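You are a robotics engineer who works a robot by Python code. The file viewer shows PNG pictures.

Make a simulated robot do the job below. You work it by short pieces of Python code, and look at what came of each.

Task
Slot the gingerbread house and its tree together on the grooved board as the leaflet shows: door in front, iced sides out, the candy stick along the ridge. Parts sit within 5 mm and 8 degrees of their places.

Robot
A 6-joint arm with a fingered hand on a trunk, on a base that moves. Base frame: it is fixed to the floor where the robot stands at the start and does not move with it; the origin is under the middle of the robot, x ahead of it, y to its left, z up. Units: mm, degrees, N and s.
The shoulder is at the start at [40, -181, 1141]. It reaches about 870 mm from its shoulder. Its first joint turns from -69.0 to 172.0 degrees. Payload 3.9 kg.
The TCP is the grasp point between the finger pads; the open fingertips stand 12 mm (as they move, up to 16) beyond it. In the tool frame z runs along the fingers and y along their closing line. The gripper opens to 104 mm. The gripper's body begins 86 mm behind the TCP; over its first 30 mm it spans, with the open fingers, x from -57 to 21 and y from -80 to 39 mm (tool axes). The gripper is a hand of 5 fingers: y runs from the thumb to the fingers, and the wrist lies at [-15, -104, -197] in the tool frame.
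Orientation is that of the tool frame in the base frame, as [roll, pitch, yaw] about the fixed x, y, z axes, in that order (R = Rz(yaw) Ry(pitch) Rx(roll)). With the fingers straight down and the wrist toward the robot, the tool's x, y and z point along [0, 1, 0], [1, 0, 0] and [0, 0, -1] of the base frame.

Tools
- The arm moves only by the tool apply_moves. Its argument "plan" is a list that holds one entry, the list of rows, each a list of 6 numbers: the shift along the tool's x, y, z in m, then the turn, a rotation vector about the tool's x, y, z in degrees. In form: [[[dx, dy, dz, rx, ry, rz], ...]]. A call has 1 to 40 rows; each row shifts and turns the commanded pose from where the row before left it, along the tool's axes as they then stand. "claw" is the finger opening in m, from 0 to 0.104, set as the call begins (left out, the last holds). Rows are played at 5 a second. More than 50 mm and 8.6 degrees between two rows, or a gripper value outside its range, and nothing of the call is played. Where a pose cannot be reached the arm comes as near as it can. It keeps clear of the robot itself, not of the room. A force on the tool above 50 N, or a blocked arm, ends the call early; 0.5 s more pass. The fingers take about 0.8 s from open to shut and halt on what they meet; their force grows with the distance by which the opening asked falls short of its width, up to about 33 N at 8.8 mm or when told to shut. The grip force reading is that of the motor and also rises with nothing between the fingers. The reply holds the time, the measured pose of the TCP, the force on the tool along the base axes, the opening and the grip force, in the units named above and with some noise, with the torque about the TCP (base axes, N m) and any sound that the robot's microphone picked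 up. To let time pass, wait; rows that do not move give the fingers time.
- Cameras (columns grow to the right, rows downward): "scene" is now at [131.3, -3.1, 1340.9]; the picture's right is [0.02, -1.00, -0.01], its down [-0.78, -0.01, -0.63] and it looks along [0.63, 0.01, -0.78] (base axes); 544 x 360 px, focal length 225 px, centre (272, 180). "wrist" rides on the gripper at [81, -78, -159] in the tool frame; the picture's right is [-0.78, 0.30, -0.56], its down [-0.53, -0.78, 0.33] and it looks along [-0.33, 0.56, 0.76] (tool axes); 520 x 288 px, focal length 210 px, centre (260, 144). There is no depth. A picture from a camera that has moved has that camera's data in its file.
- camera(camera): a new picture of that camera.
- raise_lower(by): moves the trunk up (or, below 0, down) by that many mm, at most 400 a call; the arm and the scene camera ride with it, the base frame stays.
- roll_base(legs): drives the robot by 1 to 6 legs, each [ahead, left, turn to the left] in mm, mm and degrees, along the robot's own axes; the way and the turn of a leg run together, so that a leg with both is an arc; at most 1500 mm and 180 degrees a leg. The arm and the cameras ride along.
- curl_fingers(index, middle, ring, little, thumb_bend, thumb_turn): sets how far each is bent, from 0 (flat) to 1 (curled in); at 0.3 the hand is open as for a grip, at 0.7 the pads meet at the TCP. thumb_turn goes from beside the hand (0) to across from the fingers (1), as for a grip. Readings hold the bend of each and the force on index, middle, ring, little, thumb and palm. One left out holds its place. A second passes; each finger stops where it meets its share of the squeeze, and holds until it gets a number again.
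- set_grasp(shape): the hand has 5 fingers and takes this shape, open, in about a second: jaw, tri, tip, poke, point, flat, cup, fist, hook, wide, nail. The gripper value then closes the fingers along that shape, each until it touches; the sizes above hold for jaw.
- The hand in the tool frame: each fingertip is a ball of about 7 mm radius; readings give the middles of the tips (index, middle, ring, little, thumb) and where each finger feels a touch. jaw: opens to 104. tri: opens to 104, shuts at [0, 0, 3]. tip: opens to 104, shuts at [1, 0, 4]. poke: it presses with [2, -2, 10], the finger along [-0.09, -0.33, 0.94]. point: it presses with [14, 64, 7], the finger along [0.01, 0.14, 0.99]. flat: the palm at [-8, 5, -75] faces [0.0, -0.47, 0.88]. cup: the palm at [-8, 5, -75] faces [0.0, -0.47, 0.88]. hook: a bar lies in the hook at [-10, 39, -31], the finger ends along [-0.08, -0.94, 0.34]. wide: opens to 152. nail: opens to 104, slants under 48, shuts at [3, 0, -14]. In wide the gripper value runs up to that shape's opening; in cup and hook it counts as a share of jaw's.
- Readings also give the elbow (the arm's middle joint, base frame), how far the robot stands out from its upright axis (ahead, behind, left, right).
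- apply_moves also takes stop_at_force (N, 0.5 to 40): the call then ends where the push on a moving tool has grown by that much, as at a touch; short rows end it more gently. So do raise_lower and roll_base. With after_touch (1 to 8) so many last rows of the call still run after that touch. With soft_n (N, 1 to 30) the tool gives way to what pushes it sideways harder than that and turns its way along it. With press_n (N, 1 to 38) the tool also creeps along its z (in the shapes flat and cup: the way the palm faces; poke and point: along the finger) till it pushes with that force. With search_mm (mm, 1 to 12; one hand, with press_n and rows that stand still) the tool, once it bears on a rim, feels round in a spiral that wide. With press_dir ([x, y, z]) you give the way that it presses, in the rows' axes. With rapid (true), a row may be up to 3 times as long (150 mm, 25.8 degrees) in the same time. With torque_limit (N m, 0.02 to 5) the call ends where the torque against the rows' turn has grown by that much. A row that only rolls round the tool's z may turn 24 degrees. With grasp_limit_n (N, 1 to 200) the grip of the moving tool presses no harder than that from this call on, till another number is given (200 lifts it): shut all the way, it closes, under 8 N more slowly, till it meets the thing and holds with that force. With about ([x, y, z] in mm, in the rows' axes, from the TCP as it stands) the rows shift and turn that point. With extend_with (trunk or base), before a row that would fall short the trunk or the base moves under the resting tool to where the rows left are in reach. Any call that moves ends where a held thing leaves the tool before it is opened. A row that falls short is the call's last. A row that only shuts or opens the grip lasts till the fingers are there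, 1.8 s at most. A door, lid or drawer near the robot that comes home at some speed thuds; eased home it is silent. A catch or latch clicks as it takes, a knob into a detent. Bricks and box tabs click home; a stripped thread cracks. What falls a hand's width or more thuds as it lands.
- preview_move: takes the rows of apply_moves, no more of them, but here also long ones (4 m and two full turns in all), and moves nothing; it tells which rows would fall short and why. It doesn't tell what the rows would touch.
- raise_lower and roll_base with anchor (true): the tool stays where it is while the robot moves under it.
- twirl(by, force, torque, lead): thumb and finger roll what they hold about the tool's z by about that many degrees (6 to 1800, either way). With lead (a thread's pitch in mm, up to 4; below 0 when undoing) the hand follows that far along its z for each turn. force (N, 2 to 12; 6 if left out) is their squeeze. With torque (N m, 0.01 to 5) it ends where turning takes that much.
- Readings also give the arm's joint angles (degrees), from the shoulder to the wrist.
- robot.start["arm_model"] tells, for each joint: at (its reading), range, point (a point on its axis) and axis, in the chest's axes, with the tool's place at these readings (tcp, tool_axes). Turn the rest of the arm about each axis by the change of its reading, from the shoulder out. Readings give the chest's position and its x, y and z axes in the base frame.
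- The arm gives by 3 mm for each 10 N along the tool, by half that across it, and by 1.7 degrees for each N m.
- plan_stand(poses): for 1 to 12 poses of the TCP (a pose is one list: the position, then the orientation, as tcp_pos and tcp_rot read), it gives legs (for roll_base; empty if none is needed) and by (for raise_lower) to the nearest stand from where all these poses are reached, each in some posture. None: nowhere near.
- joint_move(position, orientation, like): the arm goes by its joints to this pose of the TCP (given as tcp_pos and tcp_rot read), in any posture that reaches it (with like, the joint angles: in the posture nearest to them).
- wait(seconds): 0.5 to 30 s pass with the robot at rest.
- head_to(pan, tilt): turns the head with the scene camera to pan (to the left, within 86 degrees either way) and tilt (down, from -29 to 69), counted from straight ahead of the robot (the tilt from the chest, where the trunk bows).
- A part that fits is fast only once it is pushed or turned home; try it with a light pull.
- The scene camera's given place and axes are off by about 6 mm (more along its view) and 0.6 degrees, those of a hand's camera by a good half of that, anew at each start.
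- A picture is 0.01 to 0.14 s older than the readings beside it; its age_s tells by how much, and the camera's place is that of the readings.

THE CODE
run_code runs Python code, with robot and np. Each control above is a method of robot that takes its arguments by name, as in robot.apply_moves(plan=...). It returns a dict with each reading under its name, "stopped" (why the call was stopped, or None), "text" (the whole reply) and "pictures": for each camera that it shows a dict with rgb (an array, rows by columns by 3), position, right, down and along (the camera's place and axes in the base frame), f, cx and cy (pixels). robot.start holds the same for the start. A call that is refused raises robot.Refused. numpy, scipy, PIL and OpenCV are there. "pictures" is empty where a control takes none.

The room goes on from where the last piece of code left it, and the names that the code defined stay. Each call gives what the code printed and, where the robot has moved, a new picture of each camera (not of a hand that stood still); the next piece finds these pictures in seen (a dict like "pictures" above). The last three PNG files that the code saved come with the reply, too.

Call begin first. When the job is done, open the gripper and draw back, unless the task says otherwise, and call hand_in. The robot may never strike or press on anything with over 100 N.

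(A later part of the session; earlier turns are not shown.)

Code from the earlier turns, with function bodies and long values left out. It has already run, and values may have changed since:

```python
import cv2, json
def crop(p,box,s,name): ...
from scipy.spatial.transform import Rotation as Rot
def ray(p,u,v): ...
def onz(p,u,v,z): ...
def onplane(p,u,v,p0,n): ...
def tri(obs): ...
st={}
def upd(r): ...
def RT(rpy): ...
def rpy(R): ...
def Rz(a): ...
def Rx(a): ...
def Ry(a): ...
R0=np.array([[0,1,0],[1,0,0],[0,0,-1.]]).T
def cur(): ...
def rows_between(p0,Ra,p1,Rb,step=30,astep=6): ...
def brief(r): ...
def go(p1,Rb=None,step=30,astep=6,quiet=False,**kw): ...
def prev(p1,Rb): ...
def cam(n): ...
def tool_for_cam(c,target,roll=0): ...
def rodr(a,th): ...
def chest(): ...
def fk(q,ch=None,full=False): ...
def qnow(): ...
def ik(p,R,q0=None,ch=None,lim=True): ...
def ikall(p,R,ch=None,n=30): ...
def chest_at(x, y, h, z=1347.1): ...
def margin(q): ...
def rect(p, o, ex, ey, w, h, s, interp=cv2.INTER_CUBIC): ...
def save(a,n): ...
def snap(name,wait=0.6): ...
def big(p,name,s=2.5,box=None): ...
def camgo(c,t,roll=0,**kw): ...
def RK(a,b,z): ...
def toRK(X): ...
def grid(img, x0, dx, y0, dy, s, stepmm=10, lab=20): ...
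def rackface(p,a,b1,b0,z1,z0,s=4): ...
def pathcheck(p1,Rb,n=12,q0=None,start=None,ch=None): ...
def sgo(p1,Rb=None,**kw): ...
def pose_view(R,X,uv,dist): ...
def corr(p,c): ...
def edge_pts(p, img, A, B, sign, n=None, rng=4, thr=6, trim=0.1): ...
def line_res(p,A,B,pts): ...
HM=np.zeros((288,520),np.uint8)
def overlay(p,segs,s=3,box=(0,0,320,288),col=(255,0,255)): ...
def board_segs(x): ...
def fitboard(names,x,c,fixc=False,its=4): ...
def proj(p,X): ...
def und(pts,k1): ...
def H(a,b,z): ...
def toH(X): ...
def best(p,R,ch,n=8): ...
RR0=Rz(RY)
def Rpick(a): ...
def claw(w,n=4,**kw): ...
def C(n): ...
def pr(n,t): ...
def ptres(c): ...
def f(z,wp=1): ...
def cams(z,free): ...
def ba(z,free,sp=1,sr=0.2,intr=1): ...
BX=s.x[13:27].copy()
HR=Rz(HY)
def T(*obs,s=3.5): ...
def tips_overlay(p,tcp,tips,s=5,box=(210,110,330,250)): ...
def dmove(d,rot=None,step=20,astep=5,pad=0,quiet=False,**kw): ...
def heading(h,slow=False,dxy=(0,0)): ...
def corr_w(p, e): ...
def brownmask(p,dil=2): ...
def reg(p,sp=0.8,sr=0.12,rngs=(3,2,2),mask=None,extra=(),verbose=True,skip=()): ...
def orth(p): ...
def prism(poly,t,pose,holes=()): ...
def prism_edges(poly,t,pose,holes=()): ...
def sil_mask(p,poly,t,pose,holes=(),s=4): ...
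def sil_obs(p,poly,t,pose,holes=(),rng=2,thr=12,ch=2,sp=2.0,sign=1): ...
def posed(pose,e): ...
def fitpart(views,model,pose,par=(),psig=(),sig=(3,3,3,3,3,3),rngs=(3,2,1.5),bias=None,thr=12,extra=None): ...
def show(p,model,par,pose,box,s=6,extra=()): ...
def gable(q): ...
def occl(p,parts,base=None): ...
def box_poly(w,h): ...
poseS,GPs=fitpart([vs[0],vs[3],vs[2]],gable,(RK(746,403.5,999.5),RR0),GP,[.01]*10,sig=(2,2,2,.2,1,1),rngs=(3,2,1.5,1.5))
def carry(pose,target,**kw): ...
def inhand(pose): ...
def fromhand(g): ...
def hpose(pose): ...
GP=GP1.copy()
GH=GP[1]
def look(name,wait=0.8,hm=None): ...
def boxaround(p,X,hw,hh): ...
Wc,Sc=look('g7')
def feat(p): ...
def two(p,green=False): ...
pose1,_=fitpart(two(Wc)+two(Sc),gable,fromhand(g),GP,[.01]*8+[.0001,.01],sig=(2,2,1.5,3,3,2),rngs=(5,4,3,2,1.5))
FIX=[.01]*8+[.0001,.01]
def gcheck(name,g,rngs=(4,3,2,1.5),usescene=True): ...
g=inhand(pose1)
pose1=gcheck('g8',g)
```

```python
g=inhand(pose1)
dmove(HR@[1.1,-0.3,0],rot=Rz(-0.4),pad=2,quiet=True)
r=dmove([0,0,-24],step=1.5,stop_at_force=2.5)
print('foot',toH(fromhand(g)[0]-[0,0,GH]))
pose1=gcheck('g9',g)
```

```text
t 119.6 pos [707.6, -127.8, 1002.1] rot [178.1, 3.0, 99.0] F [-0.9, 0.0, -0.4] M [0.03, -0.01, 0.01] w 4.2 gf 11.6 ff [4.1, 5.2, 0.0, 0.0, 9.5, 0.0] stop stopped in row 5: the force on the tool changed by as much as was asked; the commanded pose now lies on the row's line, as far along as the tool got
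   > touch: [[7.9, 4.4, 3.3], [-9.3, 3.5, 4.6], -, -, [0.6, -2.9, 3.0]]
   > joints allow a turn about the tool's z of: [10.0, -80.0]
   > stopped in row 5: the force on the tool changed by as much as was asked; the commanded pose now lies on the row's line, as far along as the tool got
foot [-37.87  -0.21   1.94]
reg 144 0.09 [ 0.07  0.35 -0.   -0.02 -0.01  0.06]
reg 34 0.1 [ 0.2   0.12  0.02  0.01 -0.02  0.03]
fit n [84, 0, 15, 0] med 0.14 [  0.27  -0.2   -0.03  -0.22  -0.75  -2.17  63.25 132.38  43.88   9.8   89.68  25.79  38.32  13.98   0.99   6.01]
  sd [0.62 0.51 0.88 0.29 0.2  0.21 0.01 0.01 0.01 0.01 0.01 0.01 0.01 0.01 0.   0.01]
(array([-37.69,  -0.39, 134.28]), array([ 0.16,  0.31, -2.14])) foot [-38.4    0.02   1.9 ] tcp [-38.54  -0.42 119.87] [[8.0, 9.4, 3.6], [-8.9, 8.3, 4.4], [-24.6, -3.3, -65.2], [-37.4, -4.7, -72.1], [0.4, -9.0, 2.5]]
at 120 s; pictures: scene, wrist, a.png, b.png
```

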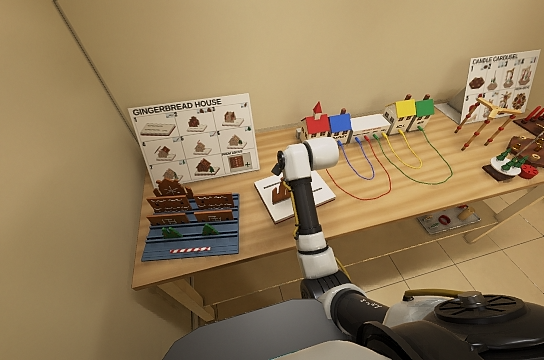

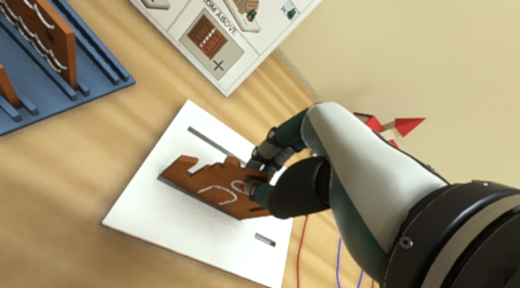

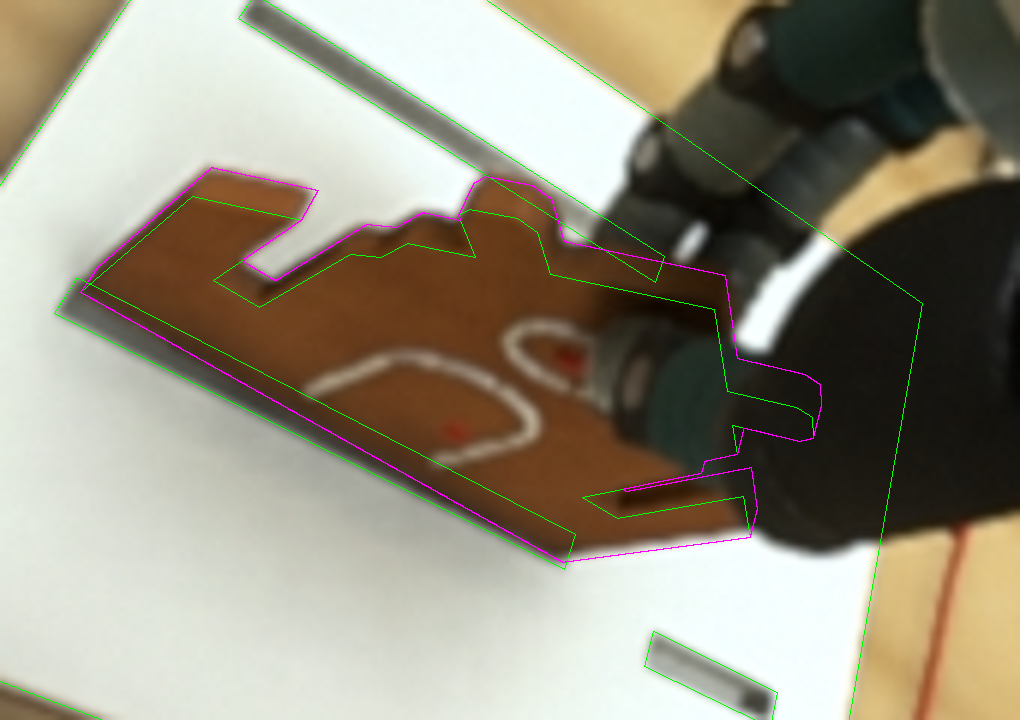

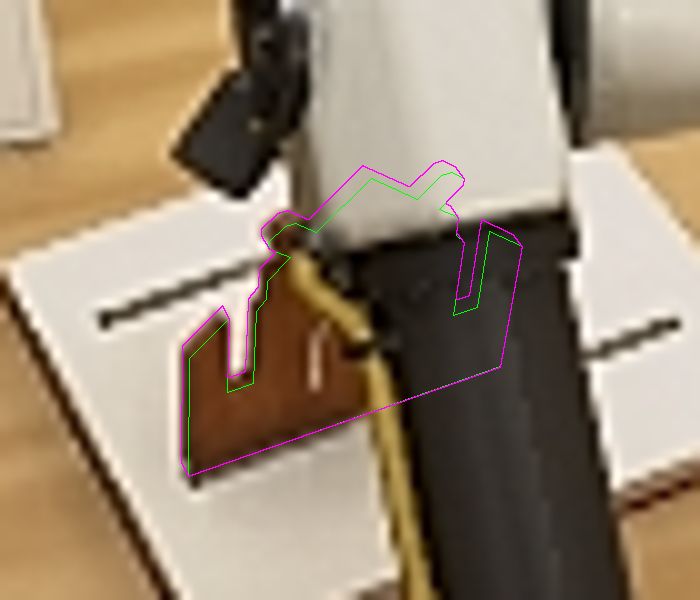

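```python
dmove([0,0,1],quiet=True)
g=inhand((pose1[0]+[0,0,1],pose1[1]))
dmove(HR@[-1.8,0,0],rot=Rz(2.1),step=1,astep=1,pad=2,quiet=True)
pose1=gcheck('g10',g)
```

```text
reg 116 0.09 [ 0.21  2.18 -0.46 -0.01  0.01  0.09]
reg 38 0.09 [ 0.1   0.13  0.04  0.02 -0.02  0.02]
fit n [85, 0, 15, 0] med 0.07 [  1.12   1.26   0.    -1.19   1.04  -0.2   63.25 132.38  43.88   9.8   89.68  25.79  38.32  13.98   0.99   6.01]
  sd [0.64 0.48 0.89 0.27 0.2  0.19 0.01 0.01 0.01 0.01 0.01 0.01 0.01 0.01 0.   0.01]
(array([-38.48,  -0.04, 135.59]), array([-0.82,  1.26, -0.43])) foot [-41.4   -1.92   3.26] tcp [-40.43  -1.3  120.17] [[8.4, 8.2, 3.7], [-8.9, 8.3, 4.4], [-24.6, -3.3, -65.2], [-37.4, -4.7, -72.1], [0.5, -7.7, 2.0]]
at 123 s; pictures: scene, wrist, a.png, b.png
```

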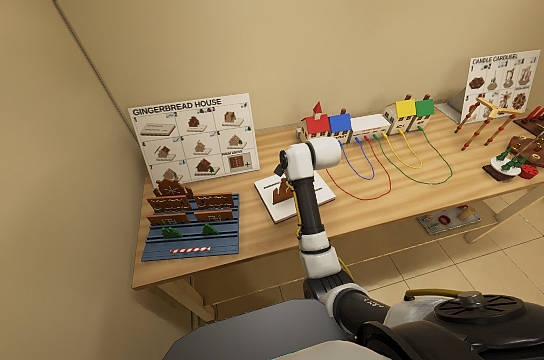

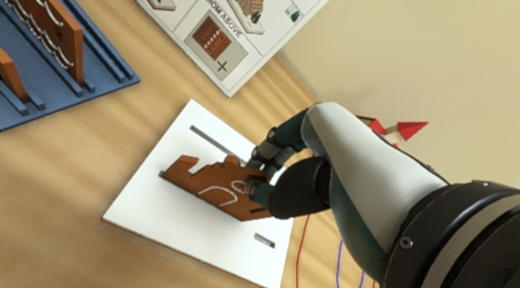

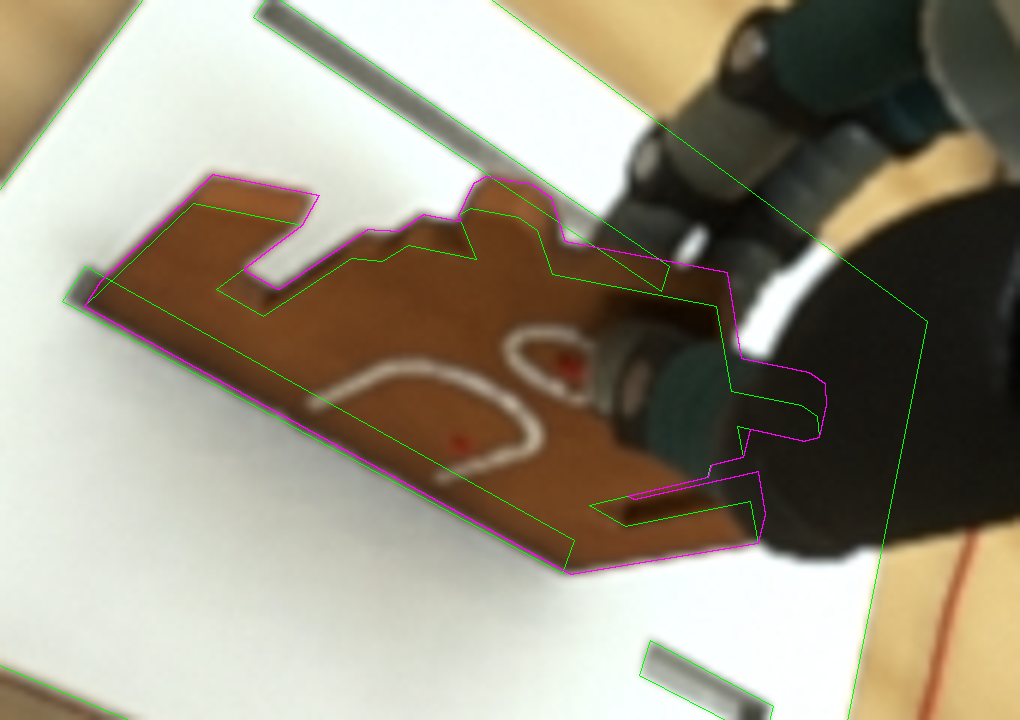

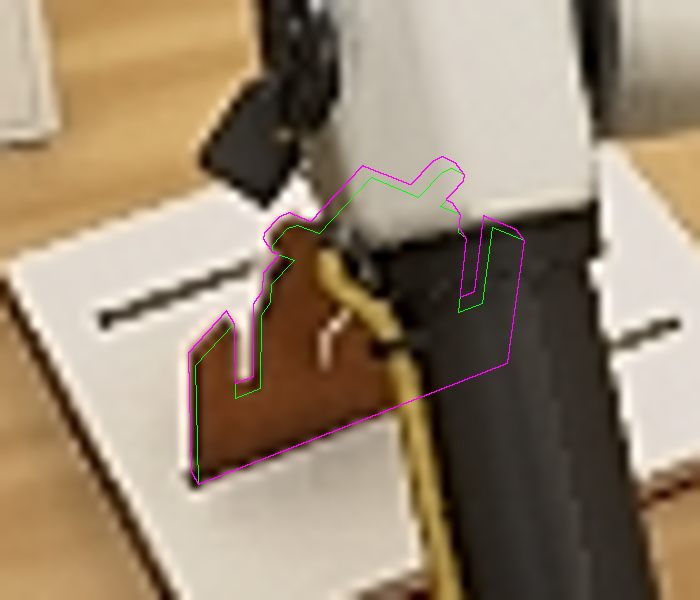

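```python
import io,contextlib
def quick(g,model,par,fix,sig=(1.5,1.5,1,3,3,2),green=False,rngs=(3,2,1.5)):
    with contextlib.redirect_stdout(io.StringIO()):
        snap('tmp',0.5);Wc=reg(C('tmp'),mask=HM,rngs=(3,2));Wc['mask']=HM.copy();cv2.circle(Wc['mask'],(262,160),22,1,-1)
        pose,_=fitpart(two(Wc,green),model,fromhand(g),par,fix,sig=sig,rngs=rngs)
    return pose
g=inhand(pose1)
for i in range(6):
    pq=quick(g,gable,GP,FIX)
    print(st['clock'],hpose(pq),toH(pq[0]+pq[1]@[0,0,-GH]),st['gripper_width'],st['finger forces'],[st['fingertips'][i] for i in(0,1,4)])
```

```text
123.1 (array([-38.52,   0.15, 135.94]), array([-0.89,  1.26, -0.45])) [-41.45  -1.88   3.61] 4.3 [4.9, 5.5, 0.0, 0.0, 10.2, 0.0] [[8.4, 8.2, 3.7], [-8.9, 8.3, 4.4], [0.5, -7.7, 2.0]]
123.6 (array([-38.57,   0.22, 135.94]), array([-0.9 ,  1.25, -0.43])) [-41.47  -1.85   3.6 ] 4.3 [5.0, 5.6, 0.1, 0.0, 10.3, 0.0] [[8.4, 8.2, 3.7], [-8.9, 8.3, 4.4], [0.5, -7.7, 2.0]]
124.1 (array([-38.55,   0.15, 135.91]), array([-0.87,  1.25, -0.44])) [-41.45  -1.83   3.58] 4.3 [4.9, 5.6, 0.1, 0.0, 10.3, 0.0] [[8.4, 8.2, 3.7], [-8.9, 8.3, 4.4], [0.5, -7.7, 2.0]]
124.7 (array([-38.53,   0.23, 135.92]), array([-0.94,  1.26, -0.45])) [-41.46  -1.92   3.6 ] 4.3 [4.9, 5.5, 0.0, 0.0, 10.3, 0.0] [[8.4, 8.2, 3.7], [-8.9, 8.3, 4.4], [0.5, -7.7, 2.0]]
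125.2 (array([-38.56,   0.2 , 135.96]), array([-0.93,  1.26, -0.47])) [-41.5   -1.92   3.63] 4.3 [4.8, 5.5, 0.0, 0.0, 10.3, 0.0] [[8.4, 8.2, 3.7], [-8.9, 8.3, 4.4], [0.5, -7.7, 2.0]]
125.7 (array([-38.52,   0.18, 135.94]), array([-0.9 ,  1.27, -0.42])) [-41.46  -1.87   3.61] 4.3 [4.9, 5.6, 0.1, 0.0, 10.2, 0.1] [[8.4, 8.2, 3.7], [-8.9, 8.3, 4.4], [0.5, -7.7, 2.0]]
at 126 s; pictures: scene, wrist
```

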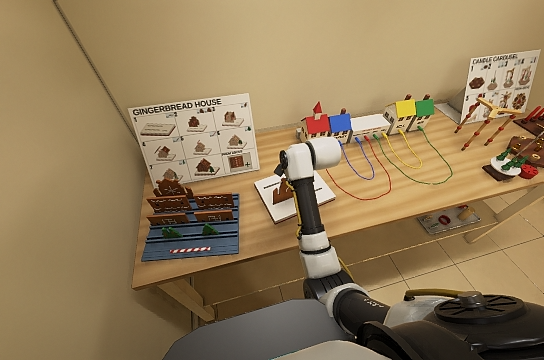

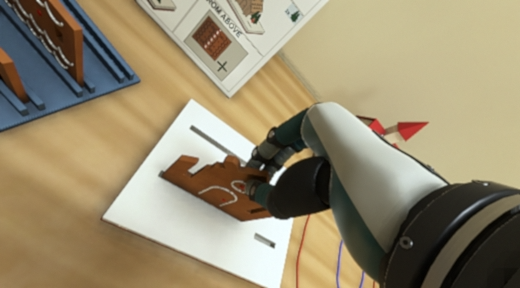

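```python
def servo(pose,model,par,fix,pt,target,Rt,tolp=0.5,tolr=0.4,n=5,axes=(1,1,1),zlock=True,**kw):
    # brings the part's point pt to target; axes: which rotations (board x,y,z) are corrected
    for i in range(n):
        P=pose[0]+pose[1]@np.array(pt,float);d=np.array(target)-P
        rv=HR.T@Rot.from_matrix(Rt@pose[1].T).as_rotvec(degrees=True)
        print(i,'d',HR.T@d,'r',rv)
        rv=rv*np.array(axes)
        if np.abs((HR.T@d)[:2]).max()<tolp and abs(d[2])<1.5 and np.abs(rv).max()<tolr: break
        g=inhand(pose);D=Rot.from_rotvec(HR@rv,degrees=True).as_matrix();p0,_=cur()
        dmove(np.array(target)+D@(p0-P)-p0,rot=D,step=3,astep=1.5,quiet=True)
        pose=quick(g,model,par,fix,**kw)
    return pose
pose1=servo(pq,gable,GP,FIX,(0,0,-GH),H(-40.2,0,3.5),HR,axes=(0,0,1))
g=inhand(pose1)
r=dmove([0,0,-24],step=1.5,stop_at_force=2.5)
print('foot',toH(fromhand(g)[0]-[0,0,GH]))
pose1=gcheck('g11',g)
```

```text
0 d [ 1.26  1.87 -0.11] r [ 0.89 -1.27  0.41]
1 d [ 0.73 -0.73  0.73] r [ 0.66 -1.42  0.2 ]
2 d [ 0.48  0.73 -1.49] r [ 1.04 -0.91 -0.12]
3 d [ 0.08 -0.85  1.45] r [ 0.94 -1.24 -0.14]
4 d [ 0.47  1.53 -0.44] r [ 1.24 -1.43  0.41]
t 133.6 pos [708.7, -126.2, 988.9] rot [178.1, 3.1, 101.8] F [-0.5, -0.9, 1.6] M [0.01, 0.01, 0.02] w 4.0 gf 11.5 ff [4.2, 5.4, 0.1, 0.0, 9.8, 0.0] stop stopped in row 12: the force on the tool changed by as much as was asked; the commanded pose now lies on the row's line, as far along as the tool got
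   > touch: [[9.4, 3.5, 3.0], [-8.9, 3.5, 4.3], -, -, [-0.4, -3.3, 3.3]]
   > joints allow a turn about the tool's z of: [10.0, -80.0]
   > stopped in row 12: the force on the tool changed by as much as was asked; the commanded pose now lies on the row's line, as far along as the tool got
foot [-36.19   3.68  -9.12]
reg 114 0.1 [ 0.21  1.88 -0.67 -0.08  0.02  0.03]
reg 35 0.09 [ 0.18  0.14  0.01  0.01 -0.02  0.02]
fit n [84, 0, 14, 0] med 0.11 [ -3.39   0.32   3.23  -0.18  -1.69  -0.51  63.25 132.38  43.88   9.8   89.68  25.79  38.32  13.98   0.99   6.01]
  sd [1.67 0.87 2.49 0.4  0.39 0.22 0.01 0.01 0.01 0.01 0.01 0.01 0.01 0.01 0.   0.01]
(array([-39.51,   4.06, 126.66]), array([-1.55, -0.36, -0.31])) foot [-38.7    0.47  -5.66] tcp [-37.08   0.95 106.77] [[9.2, 8.7, 3.9], [-8.9, 8.3, 4.4], [-24.6, -3.3, -65.2], [-37.4, -4.7, -72.1], [-0.3, -8.5, 1.6]]
at 134 s; pictures: scene, wrist, a.png, b.png
```

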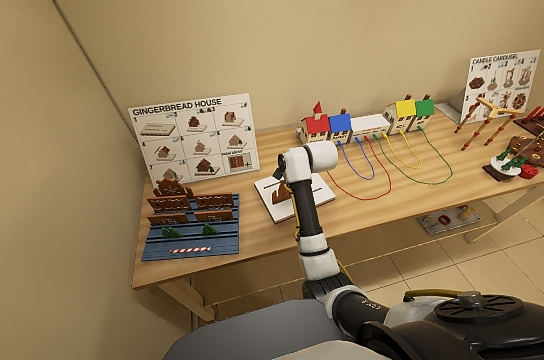

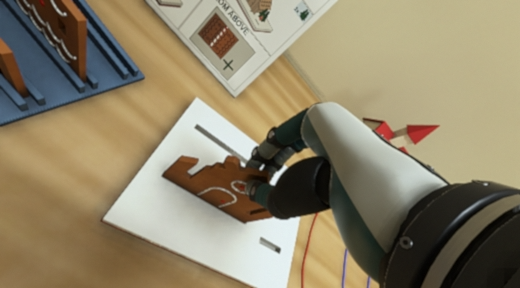

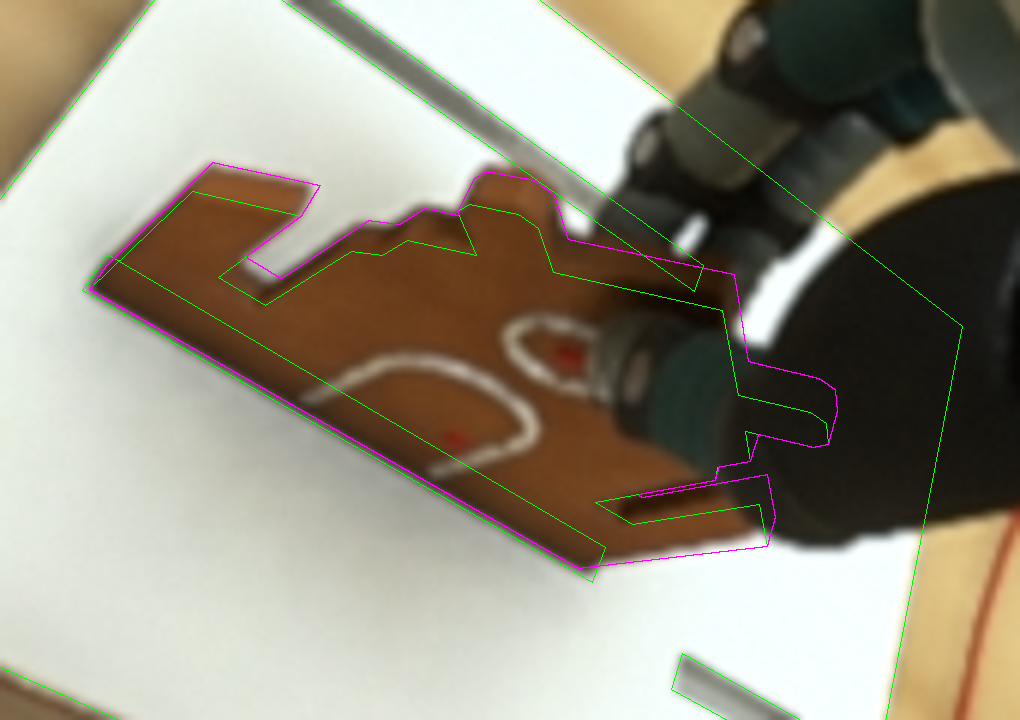

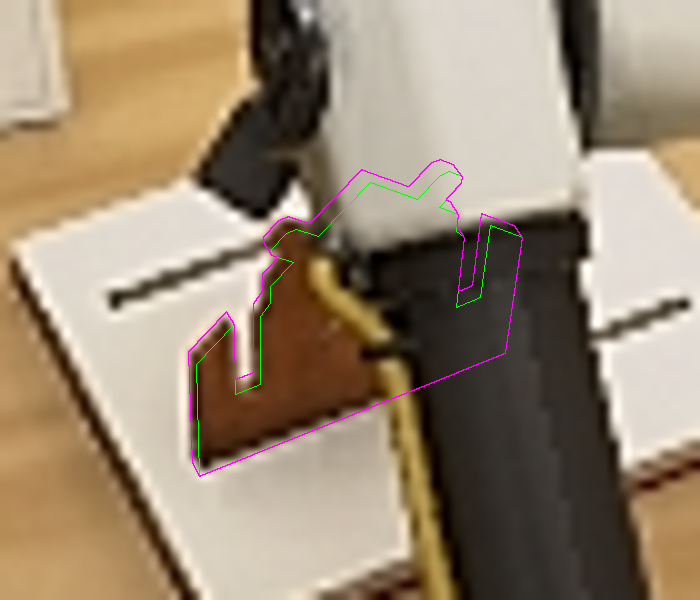

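```python
dmove(HR@[-2,-2,0],step=1,pad=1)
r=dmove([0,0,-5],step=1,stop_at_force=3);print(toH(cur()[0]))
r=claw(12,4);brief(r)
r=claw(28,4);brief(r)
r=dmove([0,0,45],step=10)
```

```text
t 135.3 pos [707.2, -127.8, 987.8] rot [178.1, 3.1, 101.8] F [0.0, 0.5, -0.2] M [0.04, 0.01, -0.02] w 4.0 gf 11.7 ff [4.3, 5.0, 0.0, 0.0, 9.3, 0.0] stop None
   > touch: [[8.3, 4.4, 4.0], [-8.3, 4.0, 3.6], -, -, [0.3, -2.9, 2.9]]
   > joints allow a turn about the tool's z of: [20.0, -80.0]
t 136.6 pos [706.7, -128.1, 988.9] rot [178.1, 3.1, 101.8] F [-0.1, -0.4, 0.9] M [0.01, 0.01, -0.03] w 4.0 gf 11.7 ff [4.4, 5.1, 0.0, 0.0, 9.6, 0.1] stop stopped in row 4: the force on the tool changed by as much as was asked; the commanded pose now lies on the row's line, as far along as the tool got
   > touch: [[9.0, 3.9, 2.2], [-7.6, 4.0, 4.4], -, -, [-0.3, -3.3, 3.7]]
   > joints allow a turn about the tool's z of: [20.0, -80.0]
   > stopped in row 4: the force on the tool changed by as much as was asked; the commanded pose now lies on the row's line, as far along as the tool got
[-39.38  -0.57 106.67]
t 138.2 pos [707.0, -127.7, 988.3] rot [178.1, 3.1, 101.8] F [0.8, 0.2, 0.6] M [0.05, -0.01, 0.01] w 12.4 gf 0.0 ff [0.1, 0.0, 0.0, 0.0, 0.0, 0.0] stop None
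   > mean force: [-0.07, -0.24, 0.04]
   > joints allow a turn about the tool's z of: [20.0, -80.0]
t 139.4 pos [707.1, -127.7, 988.3] rot [178.1, 3.1, 101.8] F [0.3, 0.4, 0.4] M [-0.03, 0.06, -0.01] w 29.4 gf 0.1 ff [0.0, 0.0, 0.0, 0.0, 0.0, 0.0] stop None
   > mean force: [0.09, -0.22, -0.15]
   > joints allow a turn about the tool's z of: [20.0, -80.0]
t 140.9 pos [708.1, -127.6, 1032.9] rot [178.1, 3.1, 101.8] F [0.1, 0.3, -0.3] M [0.0, -0.01, -0.01] w 29.4 gf 0.1 ff [0.1, 0.0, 0.0, 0.0, 0.1, 0.1] stop None
   > joints allow a turn about the tool's z of: [20.0, -70.0]
at 141 s; pictures: scene, wrist
```

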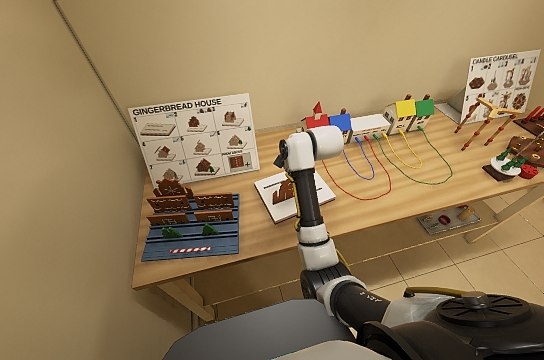

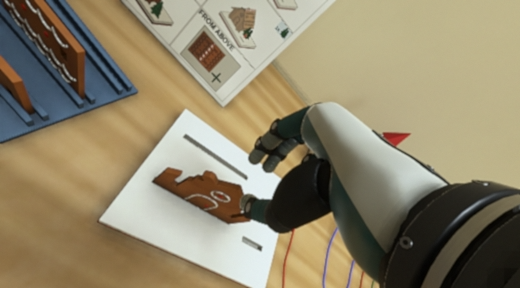

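```python
def below_mask(p,poly,t,pose,zc=3):
    # pixels where the part is hidden in the board
    return None
def gable_up(q):
    poly,t,h=gable(q);return poly,t,h
GPup=GP.copy();GPup[1]=119.5
def fitplaced(views,model,par,fix,pose,hide=None,sig=(2,2,1,1,4,2),green=False,rngs=(4,3,2,1.5)):
    vs=[]
    for p in views:
        q=dict(p);m=q.get('mask',HM).copy()
        if hide is not None:
            for A,B in hide:
                a,b=proj(p,A),proj(p,B);cv2.line(m,tuple(a.astype(int).tolist()),tuple(b.astype(int).tolist()),1,9)
        q['mask']=m;vs+=two(q,green)
    return fitpart(vs,model,pose,par,fix,sig=sig,rngs=rngs)[0]
Wa,Sa=look('h1')
sgo(H(-30,-140,170),HR@Rz(20)@R0,quiet=True)
Wb,Sb=look('h2')
GF=fitplaced([Wa,Wb,Sb],gable,GPup,FIX,(H(-40.2,0,120.5),HR),hide=[(H(-43,-66,0),H(-43,66,0))])
print(hpose(GF))
save(np.hstack([show(Wa,gable,GPup,GF,boxaround(Wa,H(-40,0,60),80,70),4),show(Wb,gable,GPup,GF,boxaround(Wb,H(-40,0,60),80,70),4)]),'a.png');save(show(Sb,gable,GPup,GF,boxaround(Sb,H(-40,0,50),35,30),10),'b.png')
```

```text
reg 142 0.14 [-0.56  2.04  0.13 -0.03  0.06 -0.02]
reg 34 0.06 [ 0.12  0.12  0.03  0.02 -0.01  0.01]
reg 195 0.09 [ 0.34  0.04  0.15  0.03 -0.05  0.03]
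reg 51 0.07 [ 0.07  0.08  0.06 -0.   -0.02  0.03]
fit n [37, 0, 56, 14, 12, 0] med 0.11 [  0.24  -0.04   0.23   0.07   0.32  -0.35  63.25 119.5   43.88   9.8   89.68  25.79  38.32  13.98   0.99   6.01]
  sd [0.22 0.24 0.42 0.2  0.21 0.16 0.01 0.01 0.01 0.01 0.01 0.01 0.01 0.01 0.   0.01]
(array([-39.96,  -0.04, 120.73]), array([ 0.07,  0.32, -0.35]))
at 144 s; pictures: scene, wrist, a.png, b.png
```

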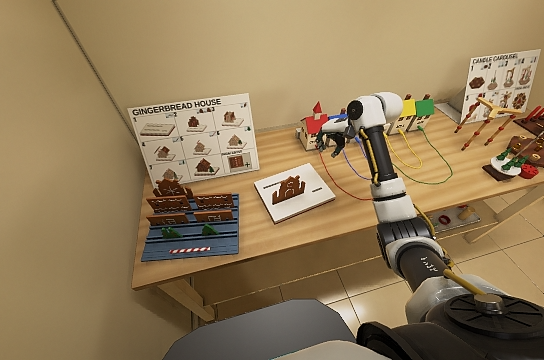

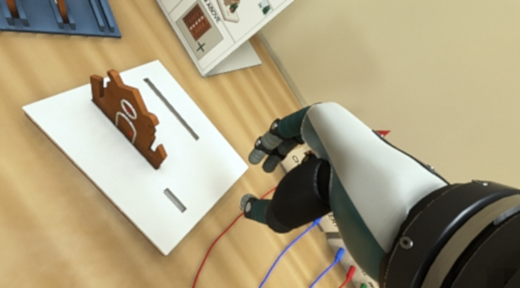

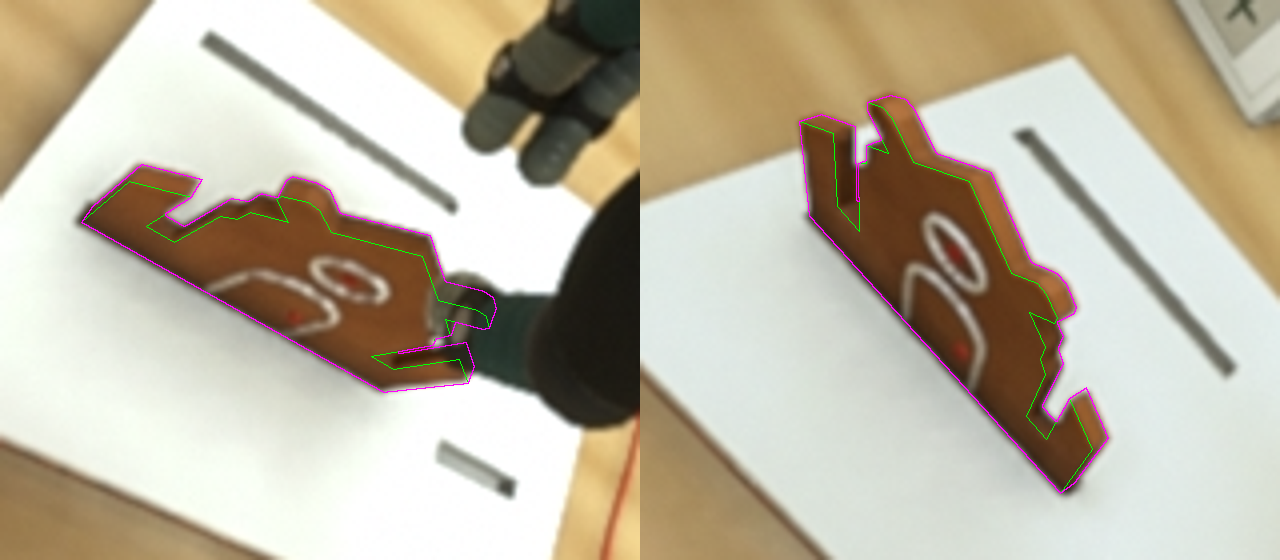

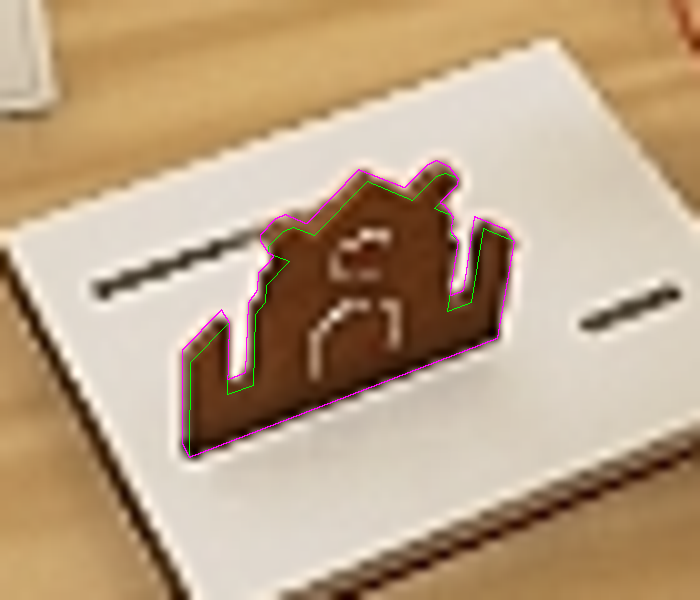

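```python
def seqcheck(poses,ch=None,q0=None,start=None):
    q=qnow() if q0 is None else q0;s=cur() if start is None else start
    for p,R in poses:
        m,q=pathcheck(p,R,q0=q,start=s,ch=ch);s=(np.array(p,float),R);print('  ',np.array(p),m,q)
    return q,s
a=30
RPs=Rpick(a)
PS=RK(744.7,402.8,1001.5-20)-RPs@[0,0,3.5]
print(PS)
for h in (50,57,64):
    ch=chest_at(195,78,h)
    p0=RK(720,330,1120);Ra=Rz(h)@R0
    q0,e=ik(p0,Ra,[30,20,80,0,-80,0],ch,lim=False);print(h,q0)
    seqcheck([(p0,Rz(110)@R0),(RK(745,350,1080),RPs),(PS-RPs[:,2]*50,RPs),(PS,RPs),(PS+[0,0,125],RPs),(RK(720,330,1130),Rz(110)@R0@(Rz(180)@R0).T@Rx(a)@Rz(180)@R0)],ch,q0,(p0,Ra))
Gs=(RR0.T@RPs)
RBs=HR@Rz(180)@Gs
print(best(H(40,0,110),RBs,chest_at(195,78,0)),best(H(40,0,170),RBs,chest_at(195,78,0)),best(H(40,0,110),RBs,chest_at(195,78,-10)))
```

```text
[803.35 264.66 984.53]
50 [ 15.38  46.68 123.26  42.64 -92.46  23.51]
   [ 766.61  199.02 1120.  ] 17.0 [ 28.11  50.5  102.56  83.72 -98.   -37.65]
   [ 794.72  214.34 1080.  ] 2.6 [  36.31   43.56   80.43   90.64 -112.38 -114.16]
   [ 798.98  240.05 1027.83] 2.7 [  37.82   36.38   71.98   80.55 -111.06 -121.9 ]
   [803.35 264.66 984.53] 4.1 [  41.54   30.42   60.61   71.42 -108.54 -130.28]
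   [ 803.35  264.66 1109.53] -2.4 [  47.41   35.1    73.05   81.23 -117.36 -113.19]
   [ 766.61  199.02 1130.  ] -99 [ -6.75  85.01 125.94  72.13 -42.63 -29.88]
57 [  4.54  68.09 125.88  60.15 -77.77  30.29]
   [ 766.61  199.02 1120.  ] -99 [  4.74  82.74 106.43 107.28 -67.23 -39.97]
   [ 794.72  214.34 1080.  ] 15.3 [  22.82   60.3    85.41  105.44  -99.68 -114.54]
   [ 798.98  240.05 1027.83] 13.1 [  26.23   50.32   78.47   94.28 -101.9  -119.29]
   [803.35 264.66 984.53] 12.2 [  30.75   42.37   69.18   84.38 -102.75 -125.58]
   [ 803.35  264.66 1109.53] 5.7 [  37.15   49.42   79.75   94.3  -109.3  -110.05]
   [ 766.61  199.02 1130.  ] -99 [ -1.66  77.68 129.26  75.47 -54.86 -31.52]
64 [ -5.55  89.17 127.37  74.84 -63.28  33.59]
   [ 766.61  199.02 1120.  ] -99 [  6.54  80.38 102.33 103.87 -74.74 -35.55]
   [ 794.72  214.34 1080.  ] -99 [  -6.58   88.82   86.24  135.66  -75.49 -128.98]
   [ 798.98  240.05 1027.83] 28.5 [   8.68   68.09   82.4   112.52  -86.53 -122.28]
   [803.35 264.66 984.53] 22.9 [  16.78   56.39   74.93   99.67  -92.09 -124.47]
   [ 803.35  264.66 1109.53] 20.3 [  20.96   68.1    84.07  111.3   -94.72 -112.27]
   [ 766.61  199.02 1130.  ] -99 [-12.37  97.5  133.84  79.06 -41.62 -20.58]
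(7, array([ 27., -16.,  82., -35., -67., -18.])) (5, array([ 31., -18.,  88., -35., -76., -22.])) (6, array([ 29., -12.,  86., 158.,  70., 150.]))
at 144 s; pictures: none, as the robot has not moved
```

```python
def unturn(p,R,dh):
    b=np.array(st['robot x, y, heading'][:2]+[0]);D=Rz(-dh)
    return b+D@(np.array(p)-b),D@R
pA=PS+[0,-40,120]
p1,R1=unturn(pA,RPs,60)
print(p1,rpy(R1))
mid=(np.array([740,-300,1100.]),Rz(70)@R0)
seqcheck([mid,(p1,R1)])
sgo(*mid,quiet=True)
sgo(p1,R1)
print(st['joint angles'],st['elbow'])
```

```text
[ 625.64 -379.47 1104.53] [ 180.     30.   -160.07]
   [ 740. -300. 1100.] 4.2 [  53.91   30.69   63.79   60.24 -110.81  -67.27]
   [ 625.64 -379.47 1104.53] 4.1 [  24.97   63.94   82.11  107.85 -100.38 -114.17]
t 148.4 pos [626.2, -377.5, 1105.4] rot [-179.6, 30.1, -159.9] F [-0.4, 0.3, -0.8] M [0.0, 0.0, -0.04] w 29.4 gf 0.0 ff [0.0, 0.0, 0.1, 0.1, 0.1, 0.0] stop None
   > joints allow a turn about the tool's z of: [40.0, -20.0]
[23.7, 65.0, 0.0, 84.8, 108.8, -98.6, -112.8] [281.5, -402.8, 1231.3]
at 148 s; pictures: scene, wrist
```

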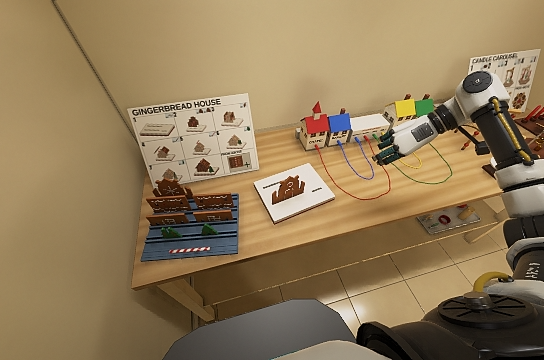

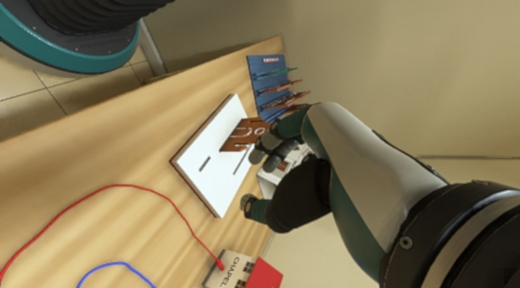

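```python
heading(60)
upd(robot.head_to(pan=-45,tilt=45))
sgo(PS-RPs[:,2]*55,RPs,step=15)
print(st['joint angles'],st['stands out'])
p=snap('s1');big(p,'a.png',3.5,(0,0,340,288))
big(cam('scene'),'b.png',4,(160,60,420,280))
```

```text
t 151.6 pos [804.2, 229.2, 1105.1] rot [-179.8, 29.9, -100.1] F [0.1, -0.2, 0.5] M [0.01, 0.02, -0.02] w 29.4 gf 0.1 ff [0.0, 0.0, 0.1, 0.1, 0.1, 0.0] stop None
[192.1, 80.7, 60.0]
t 155.0 pos [795.9, 238.2, 1032.1] rot [-179.8, 30.0, -100.0] F [-0.4, -0.1, -0.5] M [0.0, -0.01, -0.01] w 29.4 gf 0.1 ff [0.0, 0.0, 0.0, 0.0, 0.1, 0.0] stop None
   > joints allow a turn about the tool's z of: [60.0, -30.0]
[19.7, 58.3, 0.0, 81.7, 102.0, -95.9, -118.6] [462.0, 323.0, 284.0, 624.0]
at 156 s; pictures: scene, wrist, a.png, b.png
```

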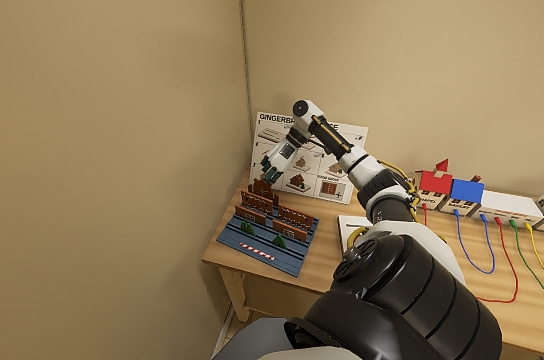

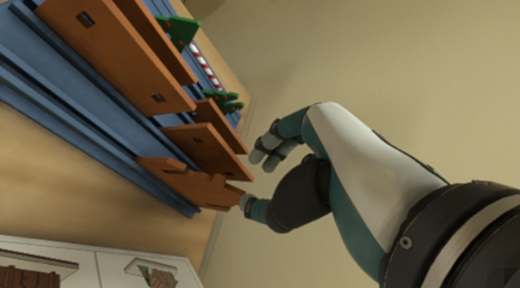

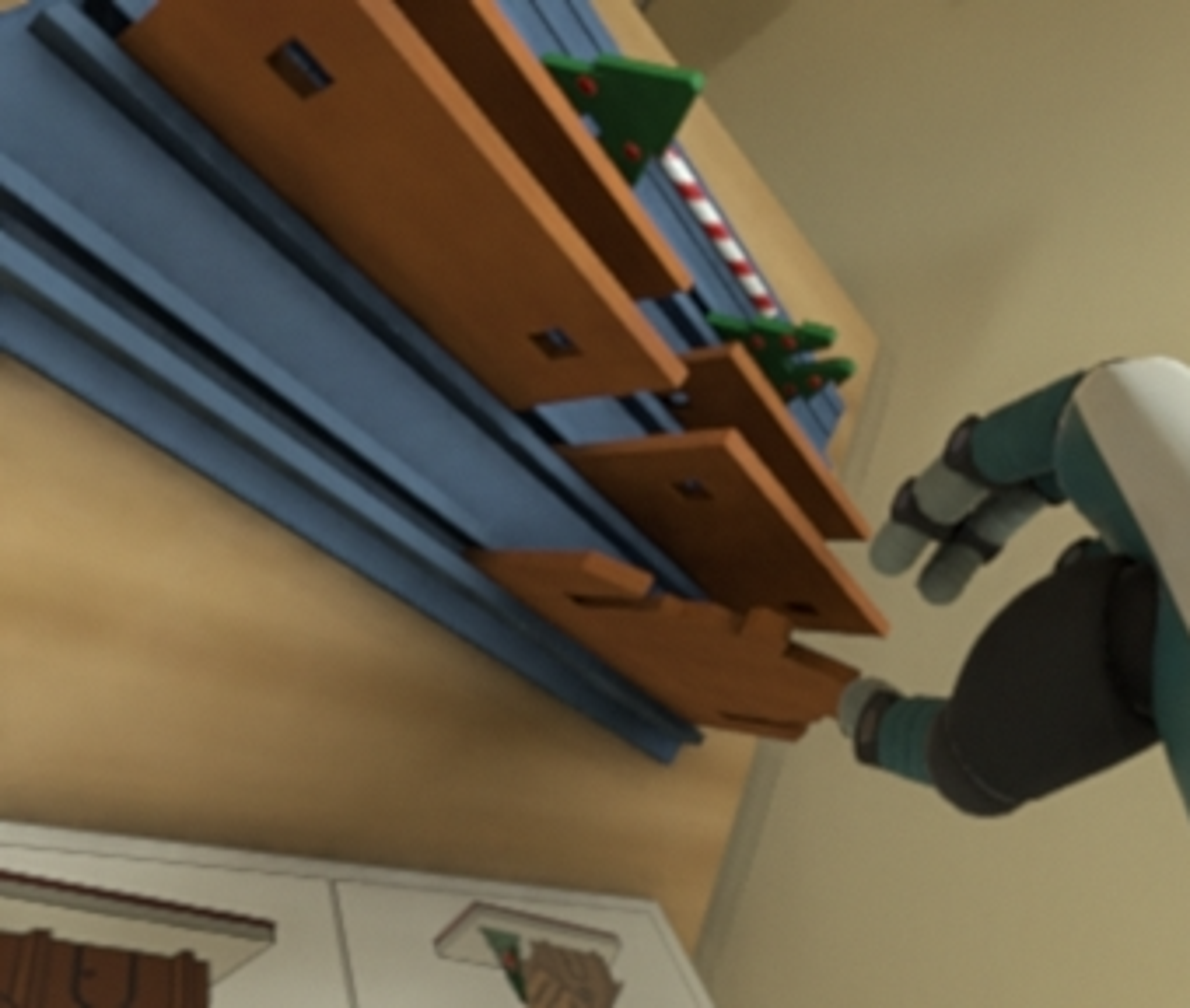

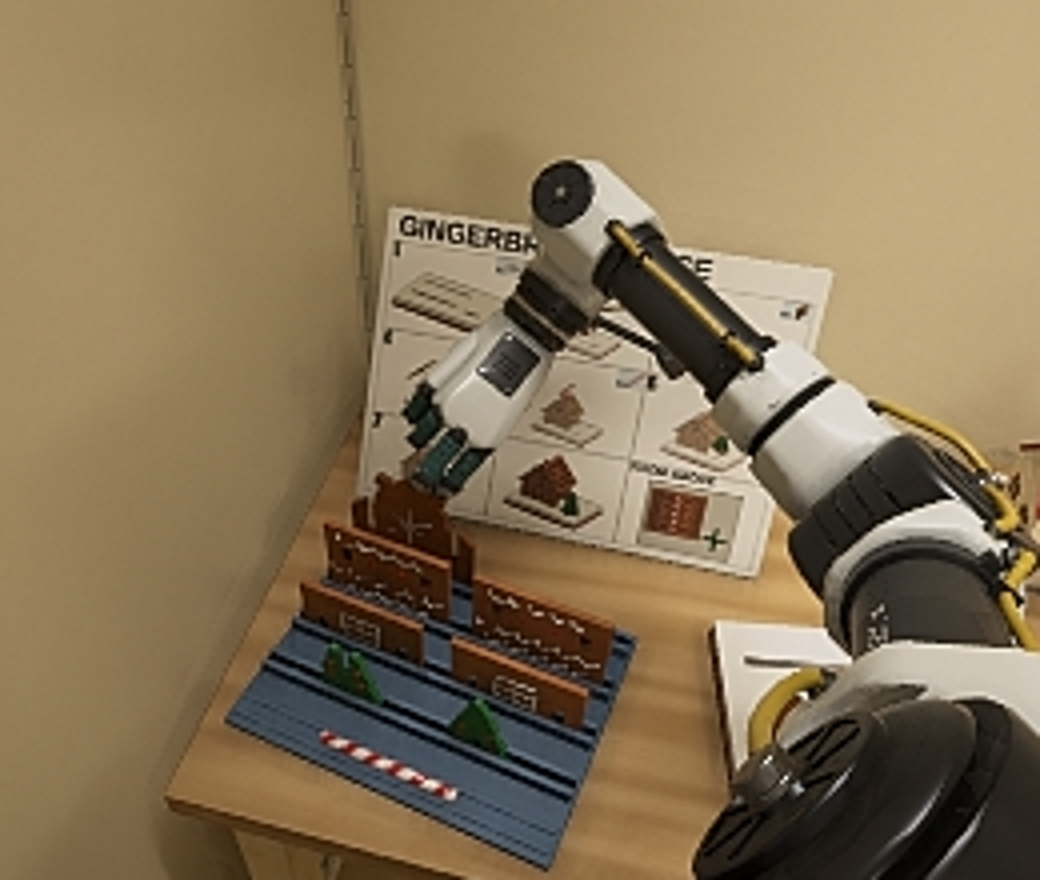

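```python
p=C('s1')
q=dict(p);q['mask']=occl(p,[(box_poly(330,30),22,(RK(746,330,878),RR0))])
save(np.hstack([show(p,gable,GP,poseS,(120,130,270,240),5),tips_overlay(p,p['tcp'],[st['fingertips'][i] for i in (0,1,4)],5,(210,130,330,240))]),'a.png')
pS,_=fitpart(two(q),gable,poseS,GP,FIX,sig=(2,2,1,.2,1,1),rngs=(3,2,1.5));print(toRK(pS[0]),rpy(RR0.T@pS[1]))
```

```text
fit n [20, 4] med 0.07 [ -0.47   2.82   0.2    0.02  -1.3   -0.05  63.25 132.38  43.88   9.8   89.68  25.79  38.32  13.98   0.99   6.01]
  sd [0.84 1.16 1.04 0.2  0.74 0.28 0.01 0.01 0.01 0.01 0.01 0.01 0.01 0.01 0.   0.01]
[ 744.3   405.54 1002.2 ] [ 0.05 -0.89 -0.08]
at 156 s; pictures: a.png
```

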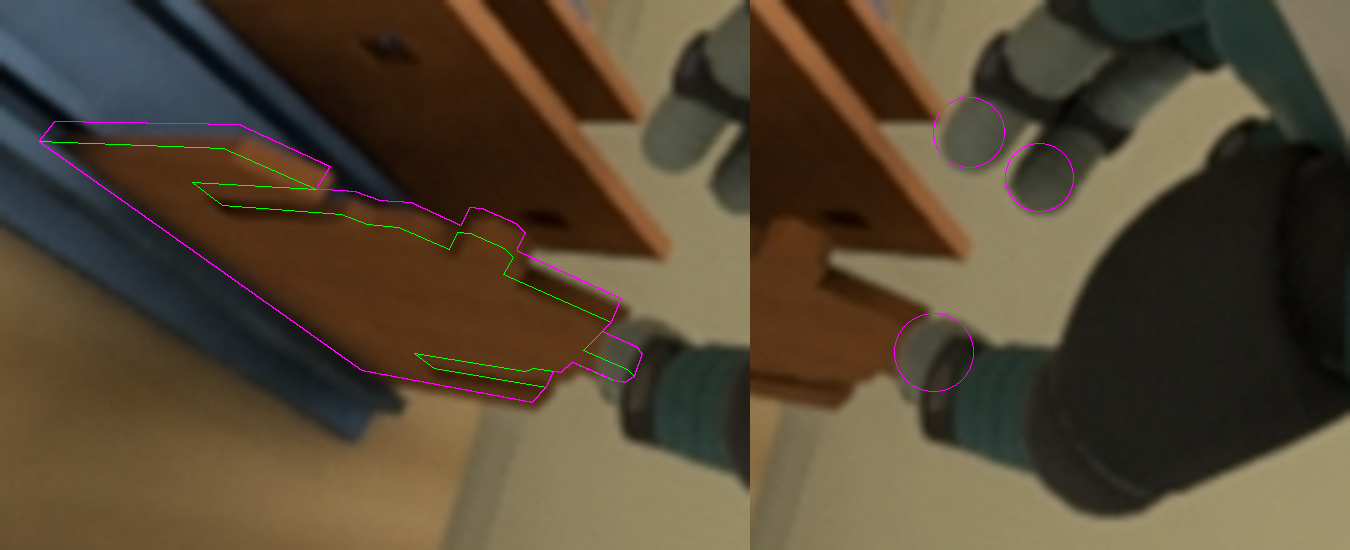

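```python
PS=RK(745.5,404,1001.5-23)-RPs@[0,0,3.5]
r=go(PS,RPs,step=6,stop_at_force=3)
print(toRK(cur()[0]),toRK(PS))
if not r['stopped']:
    r=claw(14,3);brief(r)
    r=claw(0,6,grasp_limit_n=15);brief(r)
    big(snap('s2'),'a.png',4,(100,90,340,288))
    G_pick=cur()
```

```text
t 158.4 pos [803.9, 265.9, 981.2] rot [179.9, 30.0, -100.2] F [0.0, -0.9, -0.3] M [0.0, 0.04, 0.01] w 29.4 gf 0.0 ff [0.1, 0.0, 0.1, 0.1, 0.0, 0.0] stop None
   > joints allow a turn about the tool's z of: [90.0, -30.0]
[745.02 402.37 981.2 ] [745.5  402.25 981.53]
t 159.9 pos [804.0, 265.6, 981.3] rot [179.9, 30.0, -100.2] F [0.2, 0.2, -0.2] M [-0.01, 0.02, 0.0] w 14.3 gf 0.2 ff [0.0, 0.1, 0.0, 0.1, 0.1, 0.0] stop None
   > mean force: [0.02, 0.06, -0.2]
   > joints allow a turn about the tool's z of: [90.0, -30.0]
t 161.8 pos [803.9, 265.7, 981.3] rot [179.9, 30.0, -100.1] F [0.3, 0.1, 0.0] M [0.01, 0.0, 0.02] w 2.1 gf 15.2 ff [6.0, 7.8, 0.1, 0.0, 13.8, 0.1] stop None
   > mean force: [0.2, 0.08, -0.03]
   > touch: [[8.6, 3.9, 4.2], [-8.8, 2.9, 3.2], -, -, [-1.0, -4.2, 2.8]]
   > joints allow a turn about the tool's z of: [90.0, -30.0]
at 162 s; pictures: scene, wrist, a.png
```

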